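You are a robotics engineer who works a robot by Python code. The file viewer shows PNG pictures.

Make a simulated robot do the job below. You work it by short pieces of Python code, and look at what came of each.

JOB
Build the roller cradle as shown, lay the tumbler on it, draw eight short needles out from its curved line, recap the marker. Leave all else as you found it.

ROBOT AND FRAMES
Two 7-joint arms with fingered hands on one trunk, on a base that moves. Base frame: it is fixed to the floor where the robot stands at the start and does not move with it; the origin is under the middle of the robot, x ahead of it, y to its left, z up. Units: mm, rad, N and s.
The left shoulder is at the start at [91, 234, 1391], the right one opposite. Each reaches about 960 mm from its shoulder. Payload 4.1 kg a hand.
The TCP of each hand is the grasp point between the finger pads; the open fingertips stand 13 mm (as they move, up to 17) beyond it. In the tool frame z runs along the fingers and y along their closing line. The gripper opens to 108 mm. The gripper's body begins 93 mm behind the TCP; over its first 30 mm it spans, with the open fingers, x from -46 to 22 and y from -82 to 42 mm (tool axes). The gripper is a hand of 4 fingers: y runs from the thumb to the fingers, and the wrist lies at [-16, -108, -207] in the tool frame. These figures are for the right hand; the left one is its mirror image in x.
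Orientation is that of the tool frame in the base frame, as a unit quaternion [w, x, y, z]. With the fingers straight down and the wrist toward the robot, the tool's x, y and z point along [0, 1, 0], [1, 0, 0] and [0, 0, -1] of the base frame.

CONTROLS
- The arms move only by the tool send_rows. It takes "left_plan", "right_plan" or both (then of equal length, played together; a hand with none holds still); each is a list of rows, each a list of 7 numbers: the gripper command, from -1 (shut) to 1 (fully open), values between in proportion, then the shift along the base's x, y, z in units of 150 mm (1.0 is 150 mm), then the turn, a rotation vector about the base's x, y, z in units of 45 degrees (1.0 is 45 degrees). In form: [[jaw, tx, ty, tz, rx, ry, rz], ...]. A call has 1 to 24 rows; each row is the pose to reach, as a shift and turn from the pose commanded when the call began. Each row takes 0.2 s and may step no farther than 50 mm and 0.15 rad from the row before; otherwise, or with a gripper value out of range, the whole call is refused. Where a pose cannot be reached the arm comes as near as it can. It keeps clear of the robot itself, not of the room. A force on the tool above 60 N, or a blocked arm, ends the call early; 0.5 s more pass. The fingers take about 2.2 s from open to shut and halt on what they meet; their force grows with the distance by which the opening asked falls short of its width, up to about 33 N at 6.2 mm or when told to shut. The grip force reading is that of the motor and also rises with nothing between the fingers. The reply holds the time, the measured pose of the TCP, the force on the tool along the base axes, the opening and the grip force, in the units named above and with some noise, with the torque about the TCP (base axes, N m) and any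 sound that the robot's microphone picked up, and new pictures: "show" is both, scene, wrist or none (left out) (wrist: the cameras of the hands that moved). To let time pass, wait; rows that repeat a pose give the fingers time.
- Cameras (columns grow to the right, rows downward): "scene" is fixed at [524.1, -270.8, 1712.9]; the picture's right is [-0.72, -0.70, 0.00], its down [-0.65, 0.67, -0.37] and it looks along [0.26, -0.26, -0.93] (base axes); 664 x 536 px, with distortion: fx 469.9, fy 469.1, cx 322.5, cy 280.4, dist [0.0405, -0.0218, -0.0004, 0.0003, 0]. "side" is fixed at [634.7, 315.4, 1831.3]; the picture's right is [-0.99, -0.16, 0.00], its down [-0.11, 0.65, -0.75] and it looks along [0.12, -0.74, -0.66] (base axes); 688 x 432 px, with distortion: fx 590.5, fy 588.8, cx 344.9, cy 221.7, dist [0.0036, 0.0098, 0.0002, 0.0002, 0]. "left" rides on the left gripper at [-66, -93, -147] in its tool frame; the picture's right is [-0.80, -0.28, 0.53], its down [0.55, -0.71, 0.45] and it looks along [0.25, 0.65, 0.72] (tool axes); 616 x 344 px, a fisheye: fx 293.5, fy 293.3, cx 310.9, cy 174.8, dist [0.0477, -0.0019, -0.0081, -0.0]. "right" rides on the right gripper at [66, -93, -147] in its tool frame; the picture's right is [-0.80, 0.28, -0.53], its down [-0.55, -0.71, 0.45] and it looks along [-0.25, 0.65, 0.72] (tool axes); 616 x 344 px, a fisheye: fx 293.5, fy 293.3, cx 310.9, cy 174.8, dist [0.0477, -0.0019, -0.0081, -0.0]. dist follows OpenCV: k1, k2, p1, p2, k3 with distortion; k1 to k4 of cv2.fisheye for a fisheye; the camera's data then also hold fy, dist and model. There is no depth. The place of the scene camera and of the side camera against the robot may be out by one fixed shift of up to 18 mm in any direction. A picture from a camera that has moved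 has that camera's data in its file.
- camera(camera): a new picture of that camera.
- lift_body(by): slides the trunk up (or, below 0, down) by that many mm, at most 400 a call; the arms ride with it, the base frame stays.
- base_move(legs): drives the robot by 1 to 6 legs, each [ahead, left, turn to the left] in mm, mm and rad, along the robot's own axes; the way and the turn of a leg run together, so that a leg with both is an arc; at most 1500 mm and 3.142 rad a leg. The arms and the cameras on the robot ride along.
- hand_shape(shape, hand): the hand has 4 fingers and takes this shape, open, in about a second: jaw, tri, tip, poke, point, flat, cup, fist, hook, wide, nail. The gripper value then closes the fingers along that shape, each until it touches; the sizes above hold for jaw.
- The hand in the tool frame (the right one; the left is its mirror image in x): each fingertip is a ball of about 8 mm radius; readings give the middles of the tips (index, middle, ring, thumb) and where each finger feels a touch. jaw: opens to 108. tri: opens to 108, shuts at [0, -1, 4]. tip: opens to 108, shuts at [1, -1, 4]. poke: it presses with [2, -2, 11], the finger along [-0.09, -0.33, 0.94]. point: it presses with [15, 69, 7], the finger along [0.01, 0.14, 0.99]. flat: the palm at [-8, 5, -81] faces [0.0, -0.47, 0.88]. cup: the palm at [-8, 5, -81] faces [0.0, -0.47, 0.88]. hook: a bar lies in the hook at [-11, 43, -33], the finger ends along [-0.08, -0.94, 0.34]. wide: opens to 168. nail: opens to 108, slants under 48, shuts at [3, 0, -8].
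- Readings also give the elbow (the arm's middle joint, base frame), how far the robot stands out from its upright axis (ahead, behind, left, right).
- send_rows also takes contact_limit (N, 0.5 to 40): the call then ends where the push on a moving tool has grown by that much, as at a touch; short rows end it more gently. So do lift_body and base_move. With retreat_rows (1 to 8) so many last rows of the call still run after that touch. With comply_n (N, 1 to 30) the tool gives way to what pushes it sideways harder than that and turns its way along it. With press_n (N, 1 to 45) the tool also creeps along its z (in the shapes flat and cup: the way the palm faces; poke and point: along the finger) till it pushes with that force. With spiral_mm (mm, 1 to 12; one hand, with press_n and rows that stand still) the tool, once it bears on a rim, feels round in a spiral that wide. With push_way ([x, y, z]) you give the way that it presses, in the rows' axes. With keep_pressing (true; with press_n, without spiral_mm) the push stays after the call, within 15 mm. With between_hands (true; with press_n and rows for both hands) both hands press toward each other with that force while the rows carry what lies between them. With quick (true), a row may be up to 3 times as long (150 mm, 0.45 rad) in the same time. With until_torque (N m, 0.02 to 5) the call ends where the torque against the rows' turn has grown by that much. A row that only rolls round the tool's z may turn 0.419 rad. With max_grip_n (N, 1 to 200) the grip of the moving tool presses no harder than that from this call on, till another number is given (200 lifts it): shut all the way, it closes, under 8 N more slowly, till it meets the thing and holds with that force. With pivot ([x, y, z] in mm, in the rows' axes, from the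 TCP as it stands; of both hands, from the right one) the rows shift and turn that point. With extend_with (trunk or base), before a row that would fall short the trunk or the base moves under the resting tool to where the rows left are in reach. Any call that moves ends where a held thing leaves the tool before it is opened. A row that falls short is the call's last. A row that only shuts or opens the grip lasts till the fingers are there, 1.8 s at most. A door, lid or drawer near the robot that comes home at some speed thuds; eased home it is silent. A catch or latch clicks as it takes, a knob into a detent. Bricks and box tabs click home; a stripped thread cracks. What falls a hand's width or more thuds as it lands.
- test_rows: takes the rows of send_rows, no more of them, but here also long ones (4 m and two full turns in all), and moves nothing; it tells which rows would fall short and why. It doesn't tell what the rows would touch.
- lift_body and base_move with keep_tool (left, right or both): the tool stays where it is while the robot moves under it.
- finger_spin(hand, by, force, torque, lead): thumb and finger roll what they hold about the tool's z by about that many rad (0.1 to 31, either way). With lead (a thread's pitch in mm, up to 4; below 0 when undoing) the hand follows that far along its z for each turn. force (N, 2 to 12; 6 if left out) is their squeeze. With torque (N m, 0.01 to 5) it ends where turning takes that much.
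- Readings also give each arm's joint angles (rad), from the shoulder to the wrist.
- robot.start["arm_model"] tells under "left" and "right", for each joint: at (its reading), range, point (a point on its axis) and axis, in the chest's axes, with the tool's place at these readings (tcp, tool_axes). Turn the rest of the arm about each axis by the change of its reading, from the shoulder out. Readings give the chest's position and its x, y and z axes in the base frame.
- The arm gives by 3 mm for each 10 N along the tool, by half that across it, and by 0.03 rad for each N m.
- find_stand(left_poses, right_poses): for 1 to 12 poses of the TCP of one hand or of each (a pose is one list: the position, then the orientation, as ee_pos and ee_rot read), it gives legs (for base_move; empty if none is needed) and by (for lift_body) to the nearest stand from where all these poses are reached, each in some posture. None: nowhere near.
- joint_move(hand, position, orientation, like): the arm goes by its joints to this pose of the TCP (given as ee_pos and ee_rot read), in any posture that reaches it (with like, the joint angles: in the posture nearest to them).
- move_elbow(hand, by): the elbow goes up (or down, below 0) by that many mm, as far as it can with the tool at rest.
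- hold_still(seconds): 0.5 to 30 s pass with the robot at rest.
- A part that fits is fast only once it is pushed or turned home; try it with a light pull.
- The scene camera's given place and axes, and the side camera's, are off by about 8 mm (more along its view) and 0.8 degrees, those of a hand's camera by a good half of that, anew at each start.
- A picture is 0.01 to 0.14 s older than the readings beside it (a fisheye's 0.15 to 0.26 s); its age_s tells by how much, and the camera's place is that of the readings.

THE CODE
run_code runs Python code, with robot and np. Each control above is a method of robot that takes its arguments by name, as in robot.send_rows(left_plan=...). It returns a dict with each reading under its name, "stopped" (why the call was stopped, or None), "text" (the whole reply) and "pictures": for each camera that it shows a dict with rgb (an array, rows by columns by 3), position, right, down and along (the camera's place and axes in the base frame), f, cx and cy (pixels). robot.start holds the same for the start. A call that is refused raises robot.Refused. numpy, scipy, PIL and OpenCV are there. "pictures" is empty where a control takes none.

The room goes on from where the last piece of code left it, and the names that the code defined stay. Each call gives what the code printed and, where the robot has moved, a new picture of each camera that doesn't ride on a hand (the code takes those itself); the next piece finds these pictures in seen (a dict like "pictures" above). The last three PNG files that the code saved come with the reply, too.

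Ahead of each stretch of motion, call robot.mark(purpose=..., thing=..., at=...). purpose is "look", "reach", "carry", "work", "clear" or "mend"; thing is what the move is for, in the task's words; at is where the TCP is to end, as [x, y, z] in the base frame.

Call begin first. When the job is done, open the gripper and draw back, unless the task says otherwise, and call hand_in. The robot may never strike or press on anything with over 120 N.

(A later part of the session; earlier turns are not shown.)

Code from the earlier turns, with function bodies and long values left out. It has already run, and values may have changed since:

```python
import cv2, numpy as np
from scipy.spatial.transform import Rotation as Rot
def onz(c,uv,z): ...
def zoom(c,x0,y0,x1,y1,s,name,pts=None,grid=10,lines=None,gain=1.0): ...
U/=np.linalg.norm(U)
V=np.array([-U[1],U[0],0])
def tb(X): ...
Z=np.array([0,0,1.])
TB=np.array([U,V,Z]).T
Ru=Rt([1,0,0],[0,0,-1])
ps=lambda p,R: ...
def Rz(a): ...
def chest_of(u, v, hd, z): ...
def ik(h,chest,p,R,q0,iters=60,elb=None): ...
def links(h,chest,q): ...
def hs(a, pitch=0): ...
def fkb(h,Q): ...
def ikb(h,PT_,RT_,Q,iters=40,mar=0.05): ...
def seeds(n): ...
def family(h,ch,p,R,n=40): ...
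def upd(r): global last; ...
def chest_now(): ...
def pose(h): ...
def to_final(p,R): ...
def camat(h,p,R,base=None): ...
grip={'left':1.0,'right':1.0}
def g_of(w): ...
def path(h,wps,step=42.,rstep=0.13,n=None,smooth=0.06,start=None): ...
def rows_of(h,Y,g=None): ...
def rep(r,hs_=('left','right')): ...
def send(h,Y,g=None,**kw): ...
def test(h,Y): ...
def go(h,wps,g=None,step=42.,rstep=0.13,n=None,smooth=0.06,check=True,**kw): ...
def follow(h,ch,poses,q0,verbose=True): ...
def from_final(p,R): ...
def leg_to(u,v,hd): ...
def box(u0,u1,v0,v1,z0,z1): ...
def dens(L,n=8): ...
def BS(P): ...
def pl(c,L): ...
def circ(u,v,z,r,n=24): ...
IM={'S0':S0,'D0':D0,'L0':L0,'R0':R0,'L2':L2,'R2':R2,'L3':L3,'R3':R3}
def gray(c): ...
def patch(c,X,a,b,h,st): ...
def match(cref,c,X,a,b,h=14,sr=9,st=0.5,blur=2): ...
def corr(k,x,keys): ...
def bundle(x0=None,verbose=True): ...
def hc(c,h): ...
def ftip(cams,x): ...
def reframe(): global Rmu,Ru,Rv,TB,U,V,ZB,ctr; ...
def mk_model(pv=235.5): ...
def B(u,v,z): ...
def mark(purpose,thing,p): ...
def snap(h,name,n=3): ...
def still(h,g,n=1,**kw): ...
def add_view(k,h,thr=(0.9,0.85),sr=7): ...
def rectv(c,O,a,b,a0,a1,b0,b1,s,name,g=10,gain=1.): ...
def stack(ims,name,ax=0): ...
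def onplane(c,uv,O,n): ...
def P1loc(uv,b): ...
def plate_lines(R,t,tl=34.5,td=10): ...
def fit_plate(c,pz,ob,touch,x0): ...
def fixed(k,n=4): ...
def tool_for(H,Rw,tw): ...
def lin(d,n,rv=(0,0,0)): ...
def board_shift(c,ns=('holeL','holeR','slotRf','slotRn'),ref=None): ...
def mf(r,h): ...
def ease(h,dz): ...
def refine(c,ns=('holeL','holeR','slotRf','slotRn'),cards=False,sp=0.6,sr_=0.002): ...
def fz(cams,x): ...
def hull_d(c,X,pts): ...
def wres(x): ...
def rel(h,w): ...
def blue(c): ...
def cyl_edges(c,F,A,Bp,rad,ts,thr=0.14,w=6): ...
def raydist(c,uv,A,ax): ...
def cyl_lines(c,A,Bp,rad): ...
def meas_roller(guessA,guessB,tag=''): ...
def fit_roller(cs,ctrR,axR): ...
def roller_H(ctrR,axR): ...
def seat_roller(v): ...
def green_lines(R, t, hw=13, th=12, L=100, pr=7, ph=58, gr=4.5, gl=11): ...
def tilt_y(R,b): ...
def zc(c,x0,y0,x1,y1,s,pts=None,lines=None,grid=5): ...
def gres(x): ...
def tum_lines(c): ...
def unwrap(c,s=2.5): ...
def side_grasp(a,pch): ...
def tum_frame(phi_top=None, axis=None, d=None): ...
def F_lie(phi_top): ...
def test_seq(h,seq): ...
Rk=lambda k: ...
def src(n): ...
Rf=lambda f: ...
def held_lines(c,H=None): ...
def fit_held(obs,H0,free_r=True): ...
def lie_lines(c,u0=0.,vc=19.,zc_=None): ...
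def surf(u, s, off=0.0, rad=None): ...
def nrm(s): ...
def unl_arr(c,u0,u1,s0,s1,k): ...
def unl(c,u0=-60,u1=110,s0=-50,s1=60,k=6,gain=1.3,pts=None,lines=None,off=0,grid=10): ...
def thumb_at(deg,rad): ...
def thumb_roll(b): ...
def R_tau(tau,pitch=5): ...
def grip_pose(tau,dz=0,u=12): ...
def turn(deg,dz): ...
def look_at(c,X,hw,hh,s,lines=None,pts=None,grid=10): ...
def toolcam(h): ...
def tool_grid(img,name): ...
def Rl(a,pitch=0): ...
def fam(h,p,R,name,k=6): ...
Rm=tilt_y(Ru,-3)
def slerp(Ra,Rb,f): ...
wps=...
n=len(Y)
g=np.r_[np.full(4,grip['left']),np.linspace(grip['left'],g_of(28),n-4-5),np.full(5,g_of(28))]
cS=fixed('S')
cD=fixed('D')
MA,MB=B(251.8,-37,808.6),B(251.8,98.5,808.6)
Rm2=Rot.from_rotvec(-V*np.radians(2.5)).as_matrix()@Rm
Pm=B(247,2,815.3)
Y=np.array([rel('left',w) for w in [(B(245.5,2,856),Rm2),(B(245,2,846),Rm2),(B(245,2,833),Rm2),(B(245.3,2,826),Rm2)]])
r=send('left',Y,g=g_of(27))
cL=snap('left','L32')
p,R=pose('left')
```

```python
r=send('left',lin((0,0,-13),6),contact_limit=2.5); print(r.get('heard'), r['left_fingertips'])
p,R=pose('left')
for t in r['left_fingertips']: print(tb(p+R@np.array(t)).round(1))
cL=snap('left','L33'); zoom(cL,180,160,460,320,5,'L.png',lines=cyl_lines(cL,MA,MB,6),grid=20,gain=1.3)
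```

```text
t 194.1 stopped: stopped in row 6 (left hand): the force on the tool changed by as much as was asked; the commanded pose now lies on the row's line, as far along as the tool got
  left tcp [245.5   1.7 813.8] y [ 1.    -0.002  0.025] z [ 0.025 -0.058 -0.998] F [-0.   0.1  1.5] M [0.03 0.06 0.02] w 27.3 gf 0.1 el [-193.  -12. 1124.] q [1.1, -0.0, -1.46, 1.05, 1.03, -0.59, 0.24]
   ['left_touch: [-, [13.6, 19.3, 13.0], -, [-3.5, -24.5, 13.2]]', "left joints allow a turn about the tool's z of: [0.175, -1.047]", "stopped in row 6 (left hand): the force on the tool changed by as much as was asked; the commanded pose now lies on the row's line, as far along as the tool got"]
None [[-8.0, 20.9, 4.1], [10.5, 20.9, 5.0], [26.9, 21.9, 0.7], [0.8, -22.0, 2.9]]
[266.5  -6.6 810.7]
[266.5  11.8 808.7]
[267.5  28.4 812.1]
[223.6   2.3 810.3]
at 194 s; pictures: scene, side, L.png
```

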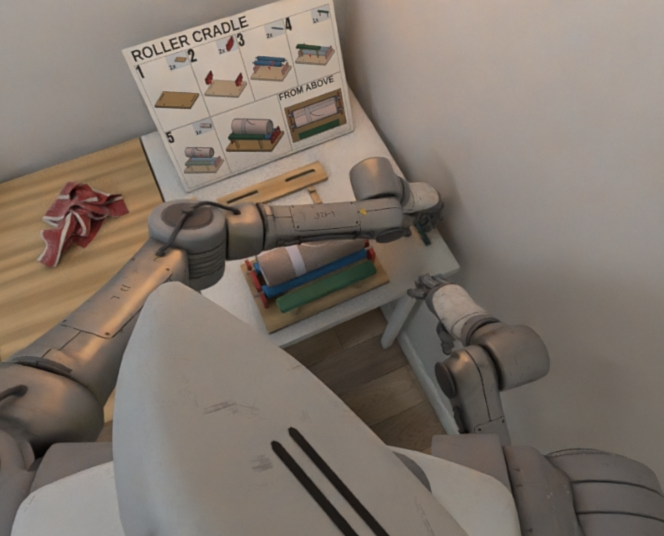

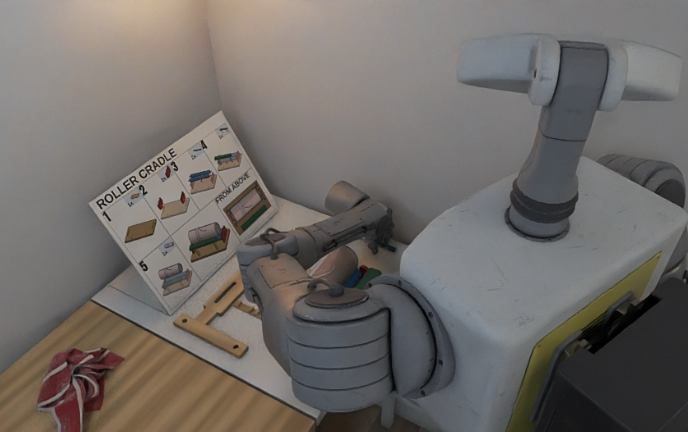

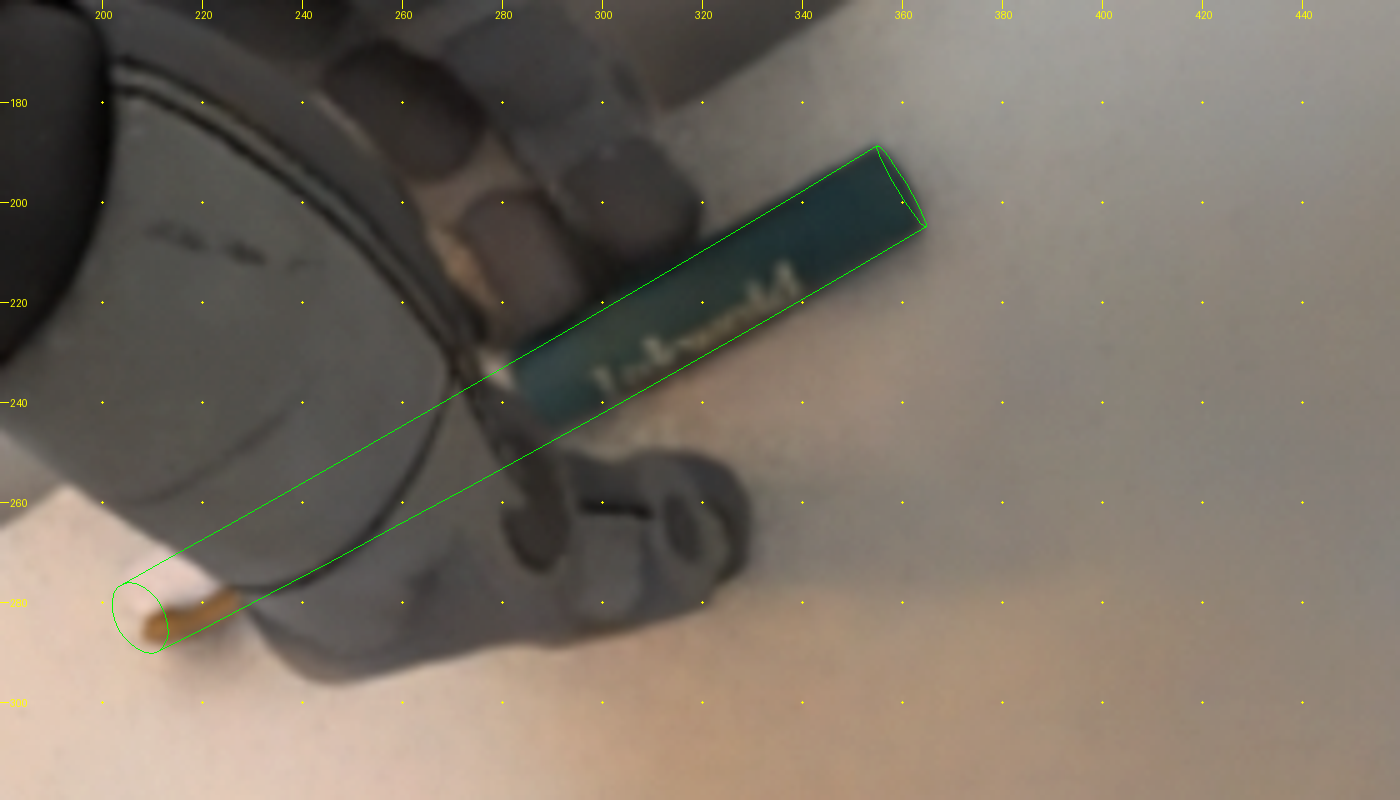

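```python
Y=np.array([np.r_[TB@np.array(d,float),0,0,0] for d in [(1.2,0,0.4),(2.6,0,0.4),(3.6,0,0.4),(3.6,0,0.4)]])
r=send('left',Y,g=[g_of(20),g_of(14),g_of(10),-1],max_grip_n=25); print(r.get('heard'), r['left_fingertips'])
cL=snap('left','L34'); zoom(cL,180,160,460,320,5,'L.png',lines=cyl_lines(cL,MA,MB,6),grid=20,gain=1.3)
```

```text
t 195.8 stopped: None
  left tcp [250.3   1.4 814. ] y [ 1.    -0.002  0.027] z [ 0.026 -0.056 -0.998] F [0.3 0.6 1.2] M [-0.03 -0.01  0.02] w 14.8 gf 9.4 el [-190.  -14. 1126.] q [1.1, -0.01, -1.46, 1.03, 1.04, -0.59, 0.23]
   ['left_touch: [[-8.3, 7.1, 4.9], [9.9, 7.8, 5.6], -, [-0.9, -5.2, 5.0]]', "left joints allow a turn about the tool's z of: [0.175, -1.047]"]
None [[-7.7, 13.5, 4.3], [10.1, 13.6, 4.1], [27.5, 13.3, 0.4], [-0.7, -10.7, 2.0]]
at 196 s; pictures: scene, side, L.png
```

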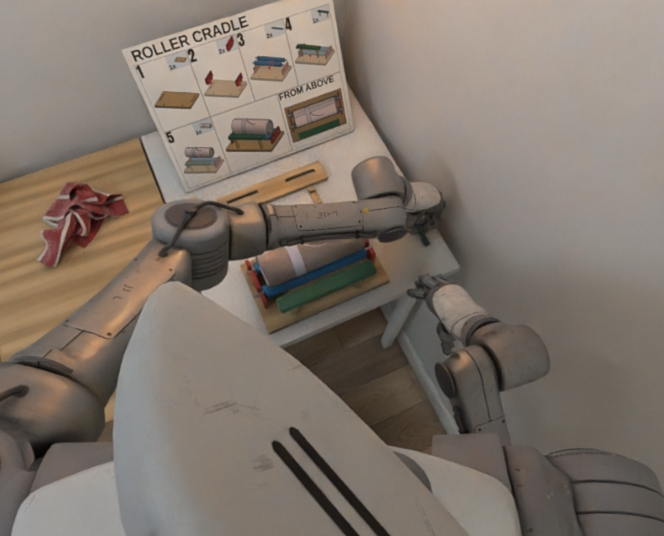

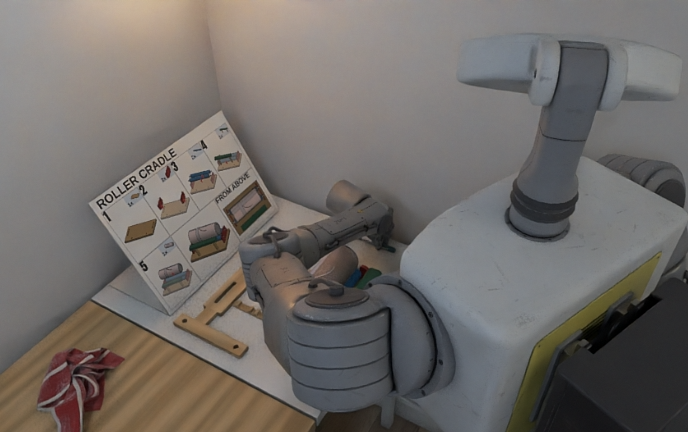

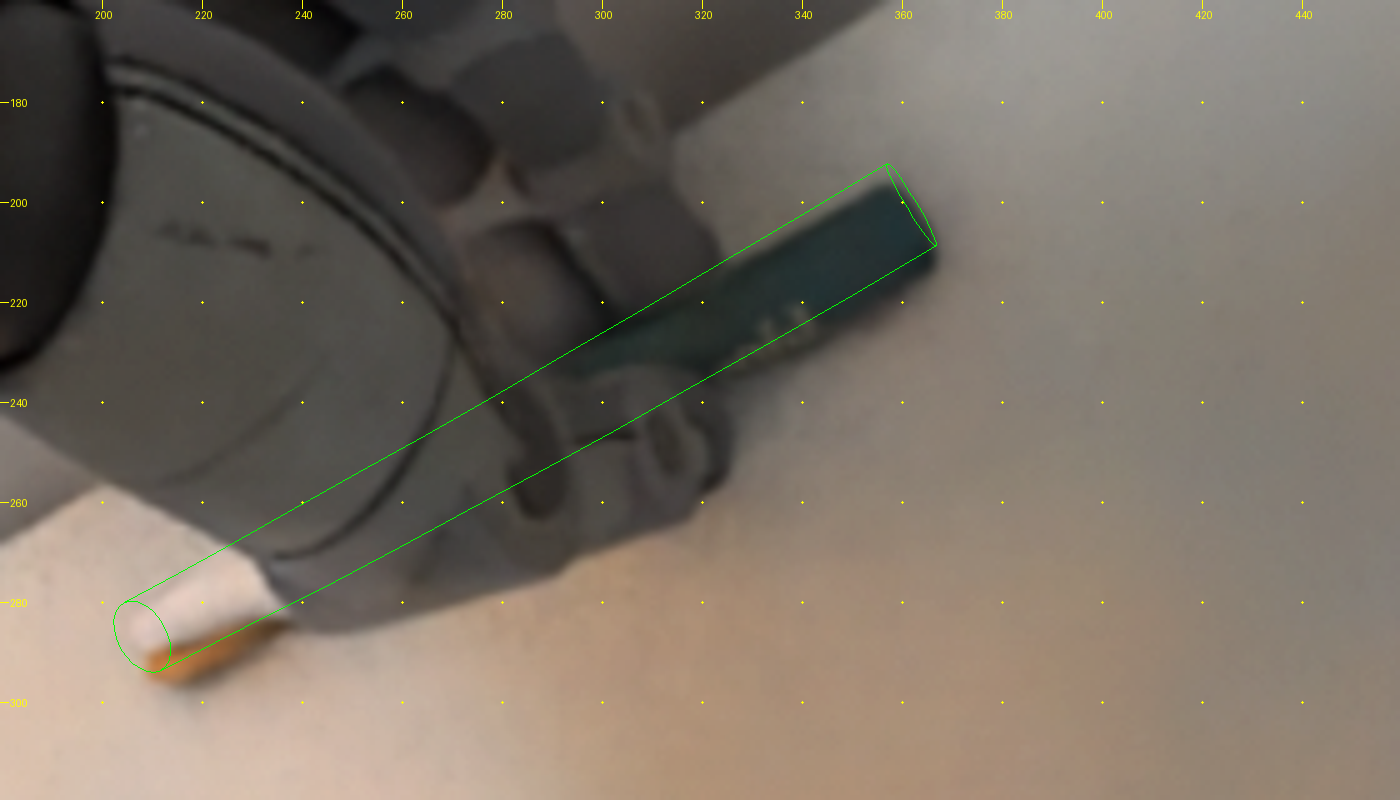

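```python
p,R=pose('left'); Pput=(p.copy(),R.copy())
mark('carry','marker',B(50,0,1115))
Y=np.array([np.r_[TB@np.array(d,float),0,0,0] for d in [(0,0,2),(-1,0,8),(-3,0,20),(-7,0,40),(-12,0,60),(-15,0,70)]])
r=send('left',Y,g=-1); print(r.get('heard'), r['left_fingertips'])
cL=snap('left','L35'); cS=fixed('S'); cD=fixed('D'); cR=snap('right','R35')
def pen_lines(c,Hp,x0=-39,x1=96.5,rad=6.):
    p,R=pose('left'); A=p+R@(Hp[0]+Hp[1]*x0); Bp=p+R@(Hp[0]+Hp[1]*x1); return cyl_lines(c,A,Bp,rad)
Hp=(np.array([0,1.0,5.5]),np.array([0.998,0,-0.056]))
zoom(cL,180,160,460,320,5,'L.png',lines=pen_lines(cL,Hp),grid=20,gain=1.3)
X=pose('left')[0]+V*30
stack([look_at(cD,X,45,35,8,lines=pen_lines(cD,Hp)[:2]),look_at(cR,X,45,35,8,lines=pen_lines(cR,Hp)[:2])],'B.png',1)
```

```text
t 197.1 stopped: stopped in row 5 (left hand): the held thing left the tool; the commanded pose is now the measured one
  left tcp [247.9   4.2 832.5] y [1.    0.    0.023] z [ 0.023 -0.059 -0.998] F [-1.1 -0.6  1.3] M [ 0.05 -0.01 -0.03] w 0.3 gf 4.1 el [-198.   -9. 1130.] q [1.11, 0.02, -1.44, 1.11, 1.01, -0.63, 0.26]
   ["left joints allow a turn about the tool's z of: [0.175, -1.222]", 'stopped in row 5 (left hand): the held thing left the tool; the commanded pose is now the measured one']
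None [[-8.7, 7.7, 4.1], [9.5, 8.5, 3.5], [27.8, 9.5, 0.8], [-0.7, -8.0, 2.2]]
at 197 s; pictures: scene, side, L.png, B.png
```

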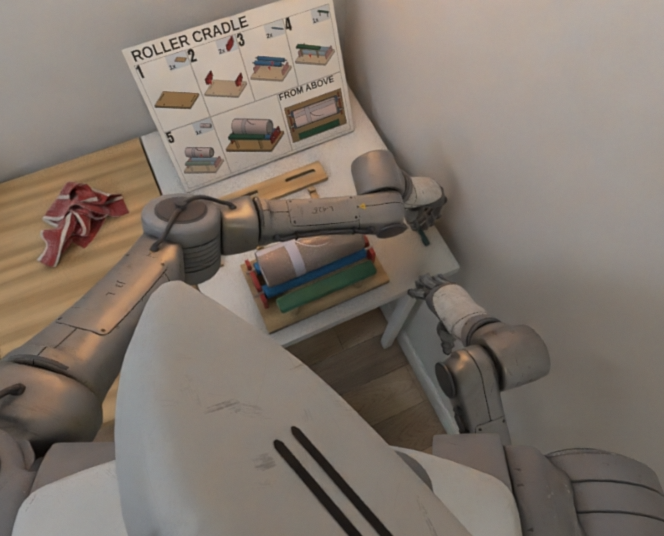

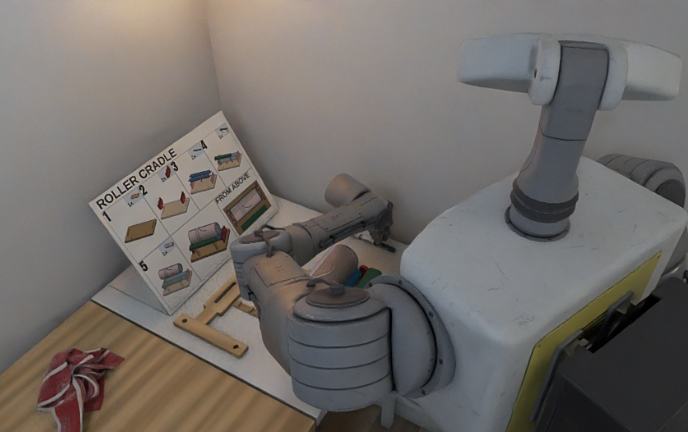

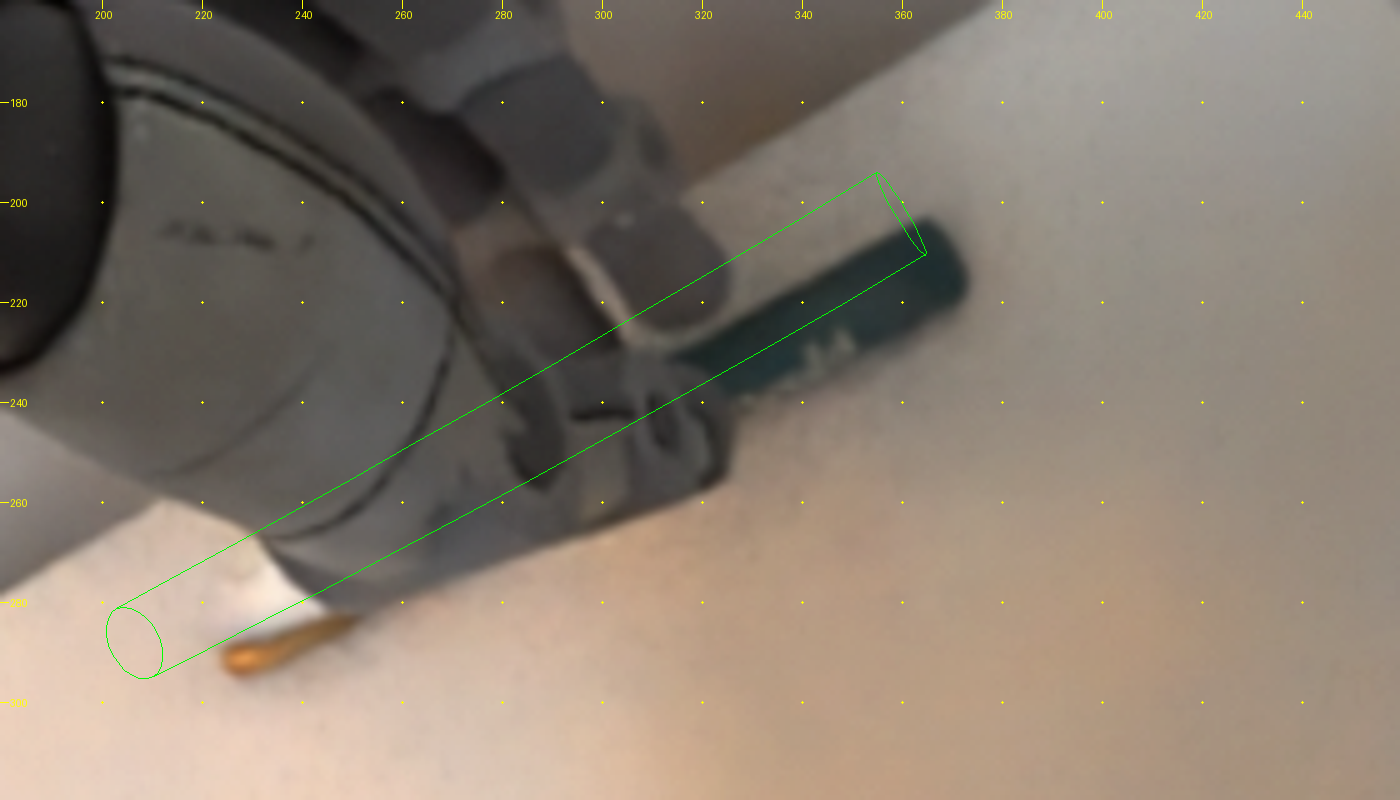

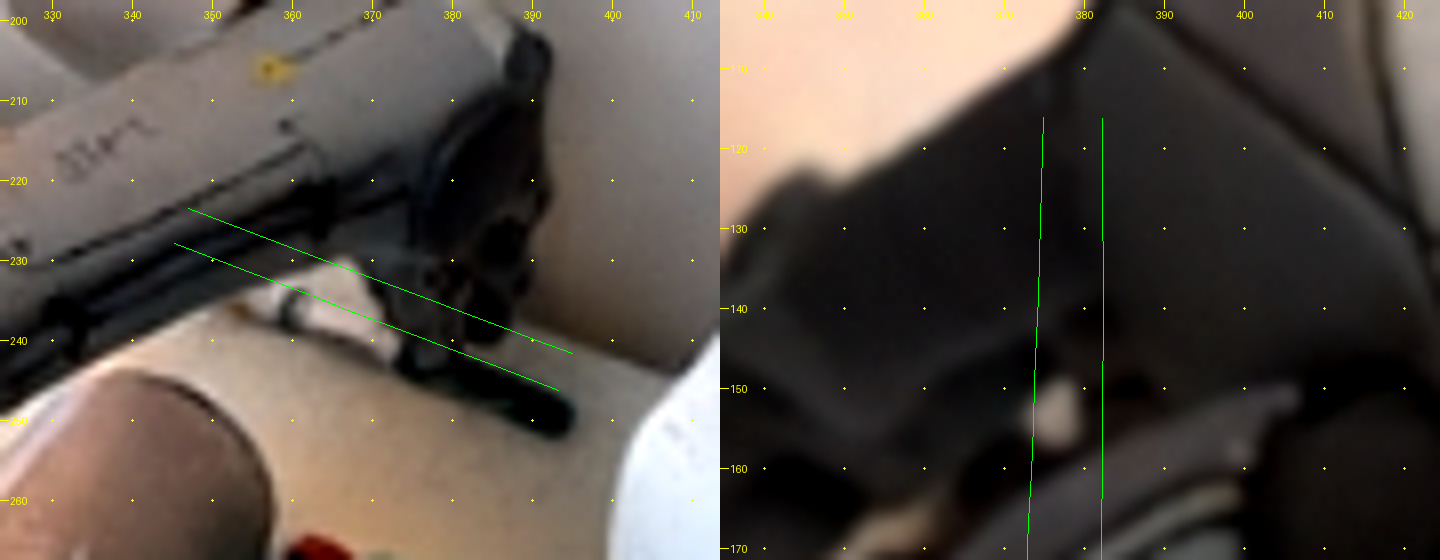

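```python
IM['L35']=IM['L35']
print([tb(onz(cL,uv,808.6)).round(1) for uv in [(368.5,210.5),(330,230.5)]], tb(onz(cD,(393.5,249.5),808.6)).round(1))
mark('mend','marker',B(228,28,850))
r=go('left',[(B(226,26,852),Ru)],step=14,check=False)
r=upd(robot.hand_shape(shape='nail',hand='left')); grip['left']=1.0; rep(r,('left',)); print(r['left_fingertips'])
cL=snap('left','L36'); cS=fixed('S'); cD=fixed('D'); cR=snap('right','R36')
zoom(cL,100,60,560,344,3,'L.png',lines=cyl_lines(cL,MA,MB,6),grid=20,gain=1.3)
zoom(cR,200,0,500,200,4,'R.png',grid=20,gain=1.6)
```

```text
[array([251.9, -35.3, 808.6]), array([253.5,  -4.7, 808.6])] [248.5 -34.6 808.6]
t 198.6 stopped: None
  left tcp [225.   24.8 851.4] y [ 1.    -0.001  0.005] z [ 0.005  0.005 -1.   ] F [-0.3 -0.9 -0.2] M [-0.01  0.01  0.01] w 0.0 gf 25.2 el [-221.   17. 1139.] q [1.12, 0.1, -1.44, 1.23, 0.93, -0.7, 0.33]
   ["left joints allow a turn about the tool's z of: [0.698, -1.396]"]
t 199.5 stopped: None
  left tcp [225.   25.  851.4] y [ 1.    -0.001  0.005] z [ 0.005  0.005 -1.   ] F [-0.3  0.3  0.3] M [-0.02  0.02  0.03] w 104.9 gf 0.1 el [-221.   17. 1139.] q [1.12, 0.1, -1.44, 1.23, 0.93, -0.7, 0.33]
[[-0.5, 57.6, 3.8], [10.1, -5.0, -48.6], [27.0, -8.3, -58.0], [7.5, -56.5, 2.5]]
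at 200 s; pictures: scene, side, L.png, R.png
```

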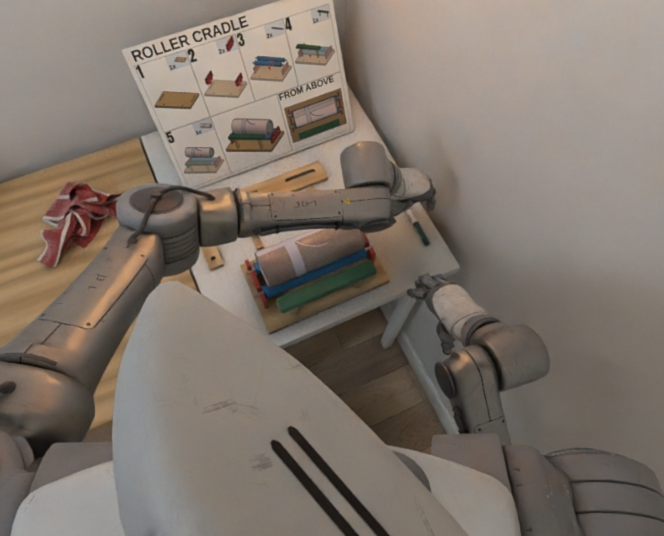

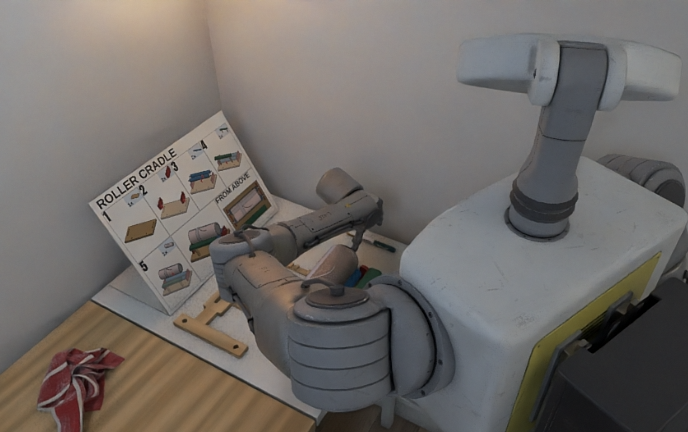

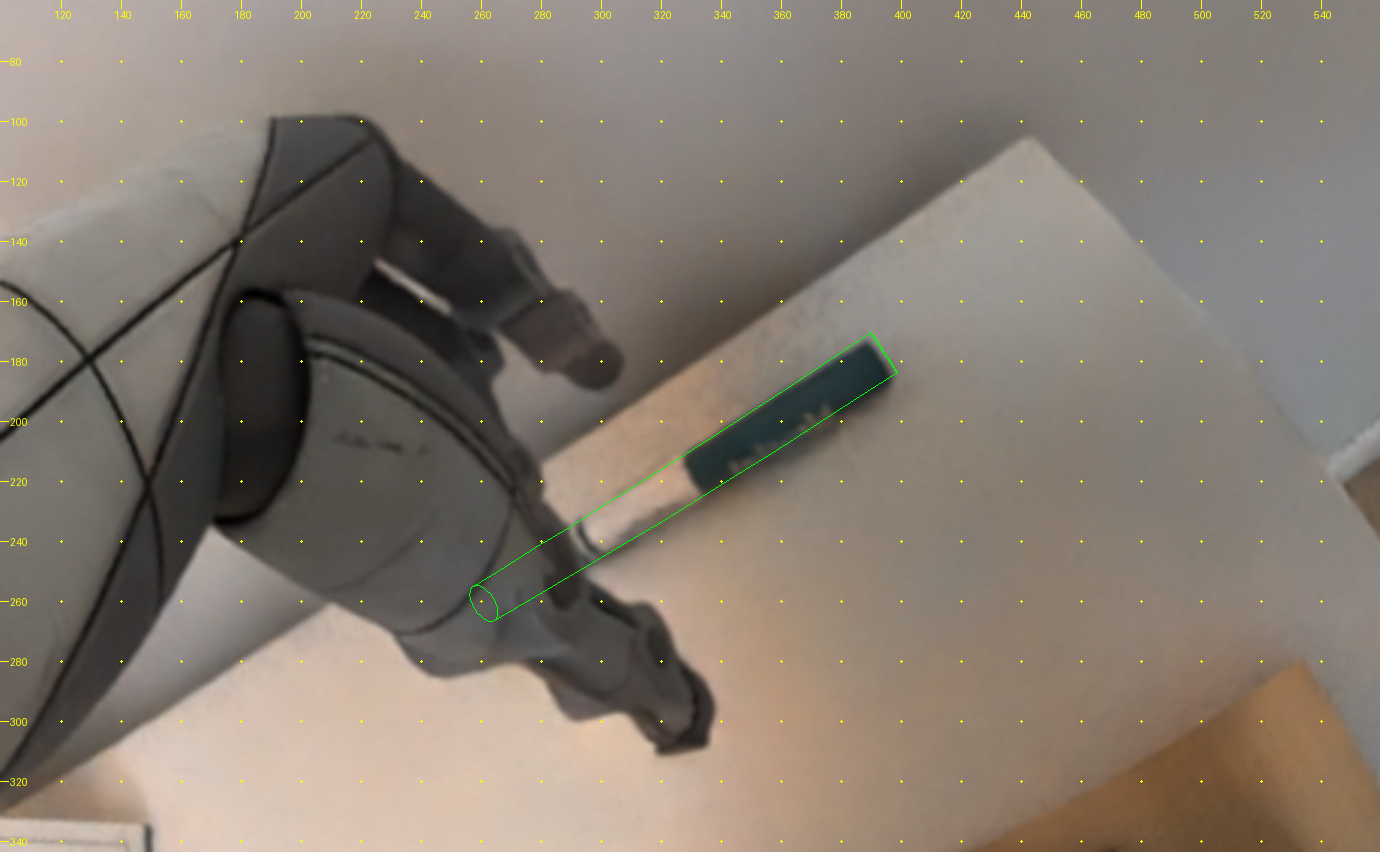

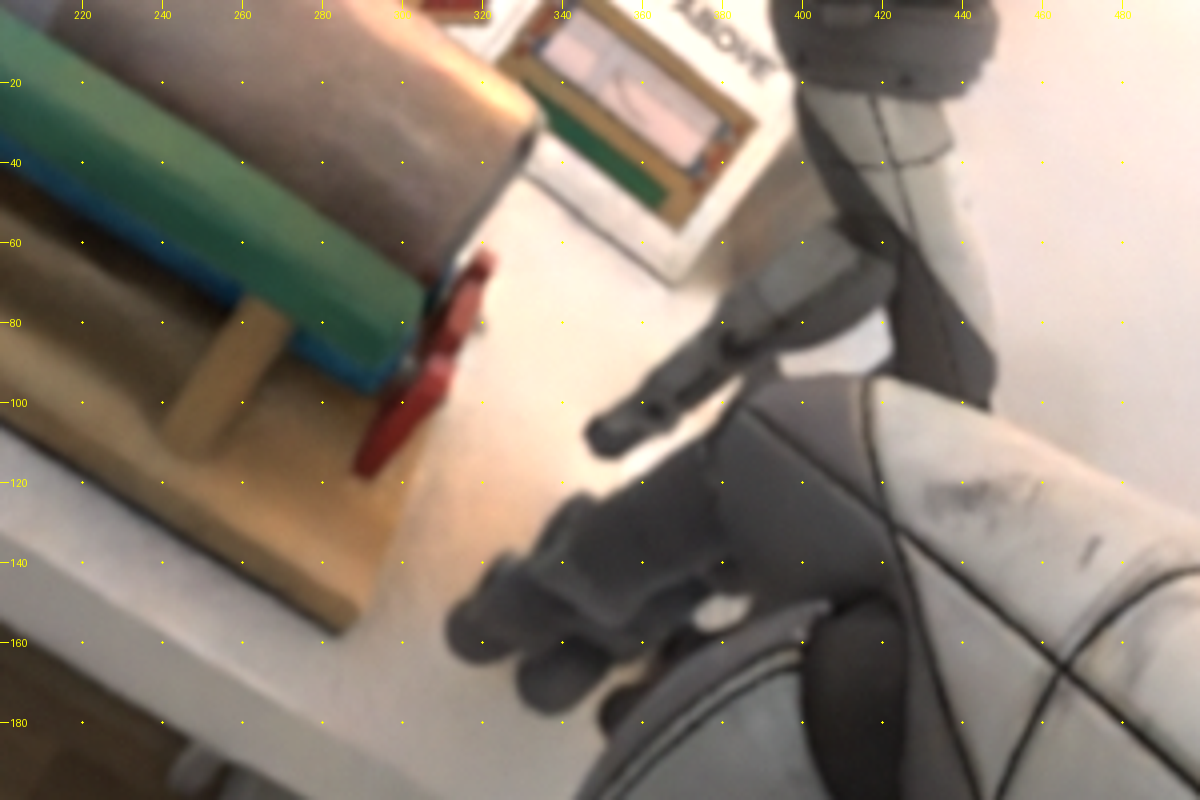

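```python
print([tb(onz(cL,uv,808.6)).round(1) for uv in [(393,180),(331,217.5),(297,239)]])
mark('reach','marker',B(250,14,812))
p,R=pose('left')
Y=np.array([rel('left',w) for w in [(p,Ru),(B(226,24,850),Ru),(B(228,22,848),Ru),(B(231,20,845),Ru),(B(234,18,841),Ru),(B(237,16,837),Ru),(B(240,14.5,833),Ru),(B(242,14,830),Ru),(B(243,14,828),Ru)]])
r=send('left',Y,g=g_of(24)); print(r.get('heard'), r['left_fingertips'])
cL=snap('left','L37'); cD=fixed('D'); cR=snap('right','R37')
zoom(cL,180,110,460,320,5,'L.png',lines=cyl_lines(cL,MA,MB,6),grid=20,gain=1.3)
stack([tool_grid(IM[k]['rgb'],k) for k in ('L33','L37','L36')],'A.png',1)
```

```text
[array([250.2, -35. , 808.6]), array([252.1,  22.2, 808.6]), array([251.7,  57.2, 808.6])]
t 201.8 stopped: None
  left tcp [242.   12.1 828.9] y [ 1.    -0.001  0.001] z [ 0.001 -0.004 -1.   ] F [-0.1  0.6  0.3] M [-0.02  0.02  0.02] w 23.4 gf 0.0 el [-196.   -7. 1131.] q [1.11, 0.02, -1.45, 1.1, 0.96, -0.66, 0.28]
   ["left joints allow a turn about the tool's z of: [0.175, -1.047]"]
None [[-2.1, 20.8, -7.1], [10.0, -3.9, -51.2], [26.6, -8.3, -59.0], [0.1, -19.9, -9.4]]
at 202 s; pictures: scene, side, L.png, A.png
```

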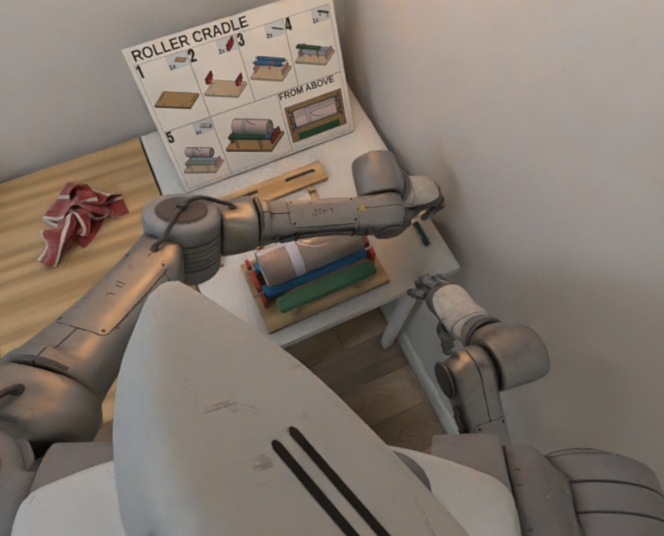

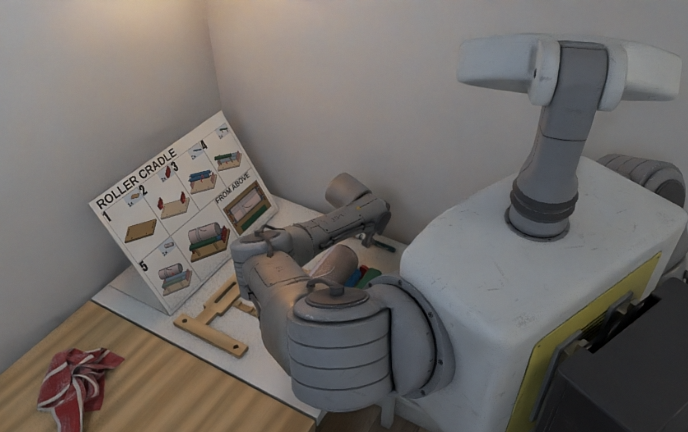

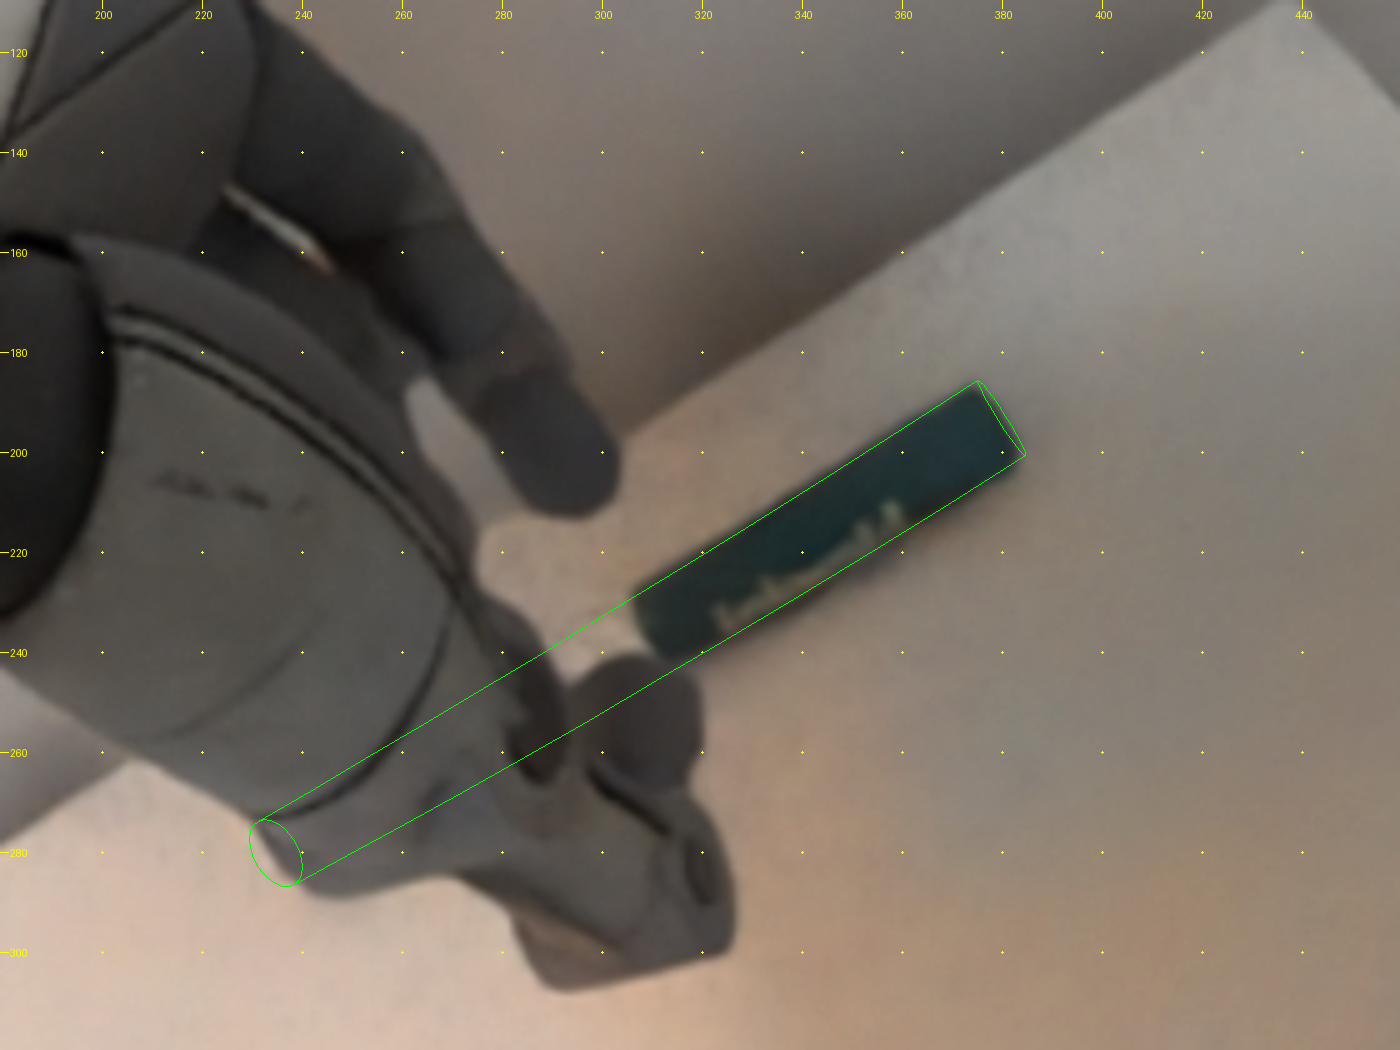

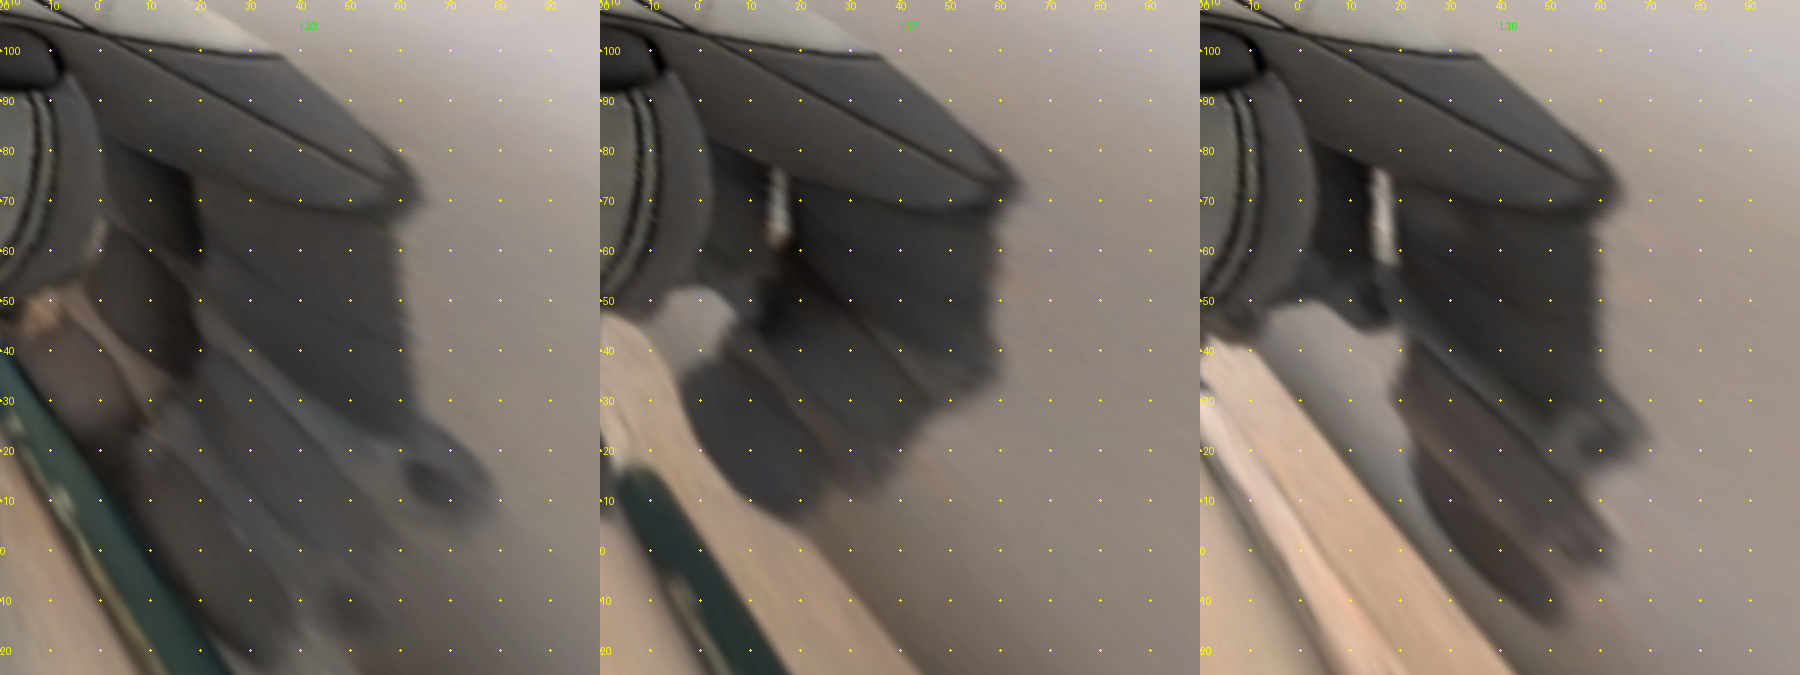

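```python
Y=np.array([rel('left',(B(*q),Ru)) for q in [(246,13,826),(248.7,13.5,821),(249,13.5,816),(249,13.5,811),(249,13.5,806.5)]])
r=send('left',Y,contact_limit=3); print(r.get('heard'), r['left_fingertips'])
cL=snap('left','L38'); zoom(cL,180,130,460,320,5,'L.png',lines=cyl_lines(cL,MA,MB,6),grid=20,gain=1.3)
```

```text
t 203.3 stopped: None
  left tcp [249.4  14.4 806.1] y [ 1.    -0.003  0.002] z [ 0.002  0.002 -1.   ] F [-0.3  0.5 -0.1] M [-0.05 -0.02  0.01] w 24.0 gf 0.1 el [-181.  -18. 1134.] q [1.13, -0.03, -1.53, 0.99, 1.02, -0.56, 0.26]
   ['left_touch: [[-2.3, 57.8, -40.0], -, -, -]', "left joints allow a turn about the tool's z of: [0.0, -0.873]"]
None [[-2.4, 19.7, -7.7], [10.0, -3.9, -51.2], [26.6, -8.3, -59.0], [0.1, -19.9, -9.4]]
at 203 s; pictures: scene, side, L.png
```

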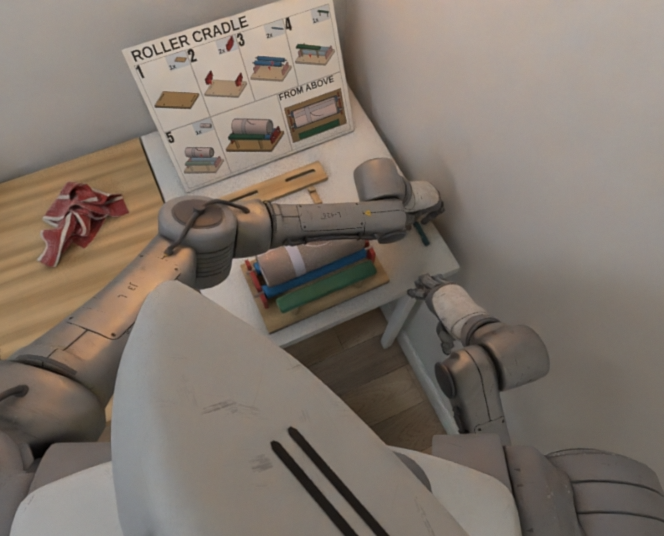

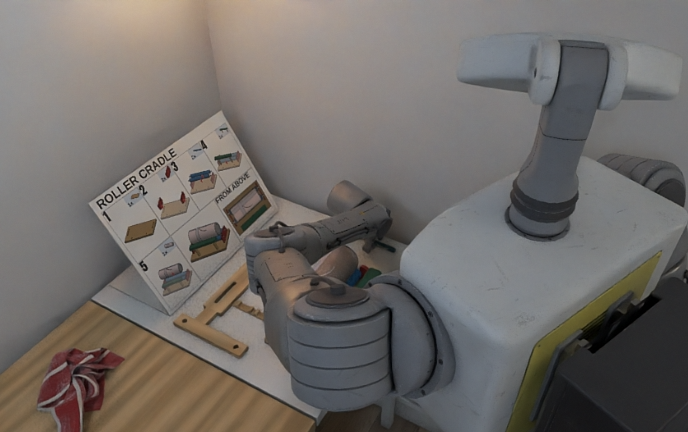

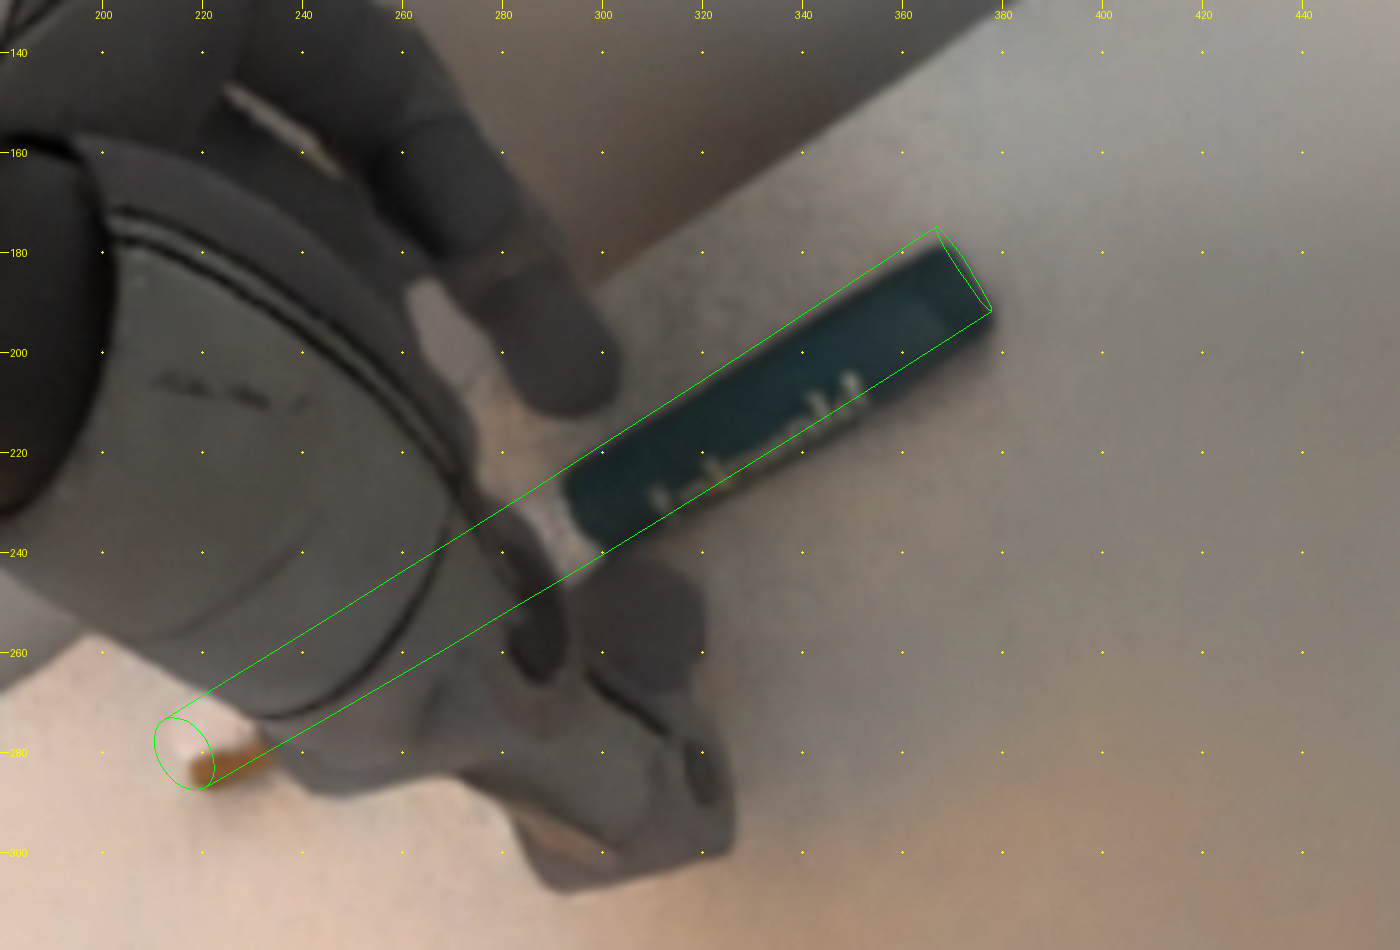

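```python
Y=np.array([np.r_[TB@np.array(d,float),0,0,0] for d in [(-1.2,0,-1.5),(-1.2,0,-2),(-1.2,0,-2),(-1.2,0,-2)]])
r=send('left',Y,press_n=3); print(r.get('heard'), r['left_fingertips'])
if r.get('left_touch') and r['left_touch'][0] is not None and r['left_touch'][3] is not None:
    r=still('left',-1,1,press_n=3,max_grip_n=5); print(r.get('heard'), r['left_fingertips'])
cL=snap('left','L39'); zoom(cL,180,130,460,320,5,'L.png',lines=cyl_lines(cL,MA,MB,6),grid=20,gain=1.3)
```

```text
t 204.5 stopped: None
  left tcp [248.2  14.  801.1] y [ 1.    -0.005  0.002] z [ 0.002  0.002 -1.   ] F [0.8 0.2 2.9] M [ 0.01 -0.06 -0.03] w 23.8 gf 0.1 el [-181.  -22. 1133.] q [1.12, -0.04, -1.53, 0.97, 1.03, -0.56, 0.24]
   ['left_mean force: [-0.1, -0.22, 0.36]', 'left_touch: [[-5.7, 17.7, 1.3], -, -, -]', 'right_mean force: [-0.11, 0.22, 0.38]', "left joints allow a turn about the tool's z of: [0.0, -0.873]"]
None [[-2.4, 19.7, -7.7], [10.0, -3.9, -51.2], [26.6, -8.3, -59.0], [0.1, -19.9, -9.4]]
at 205 s; pictures: scene, side, L.png
```

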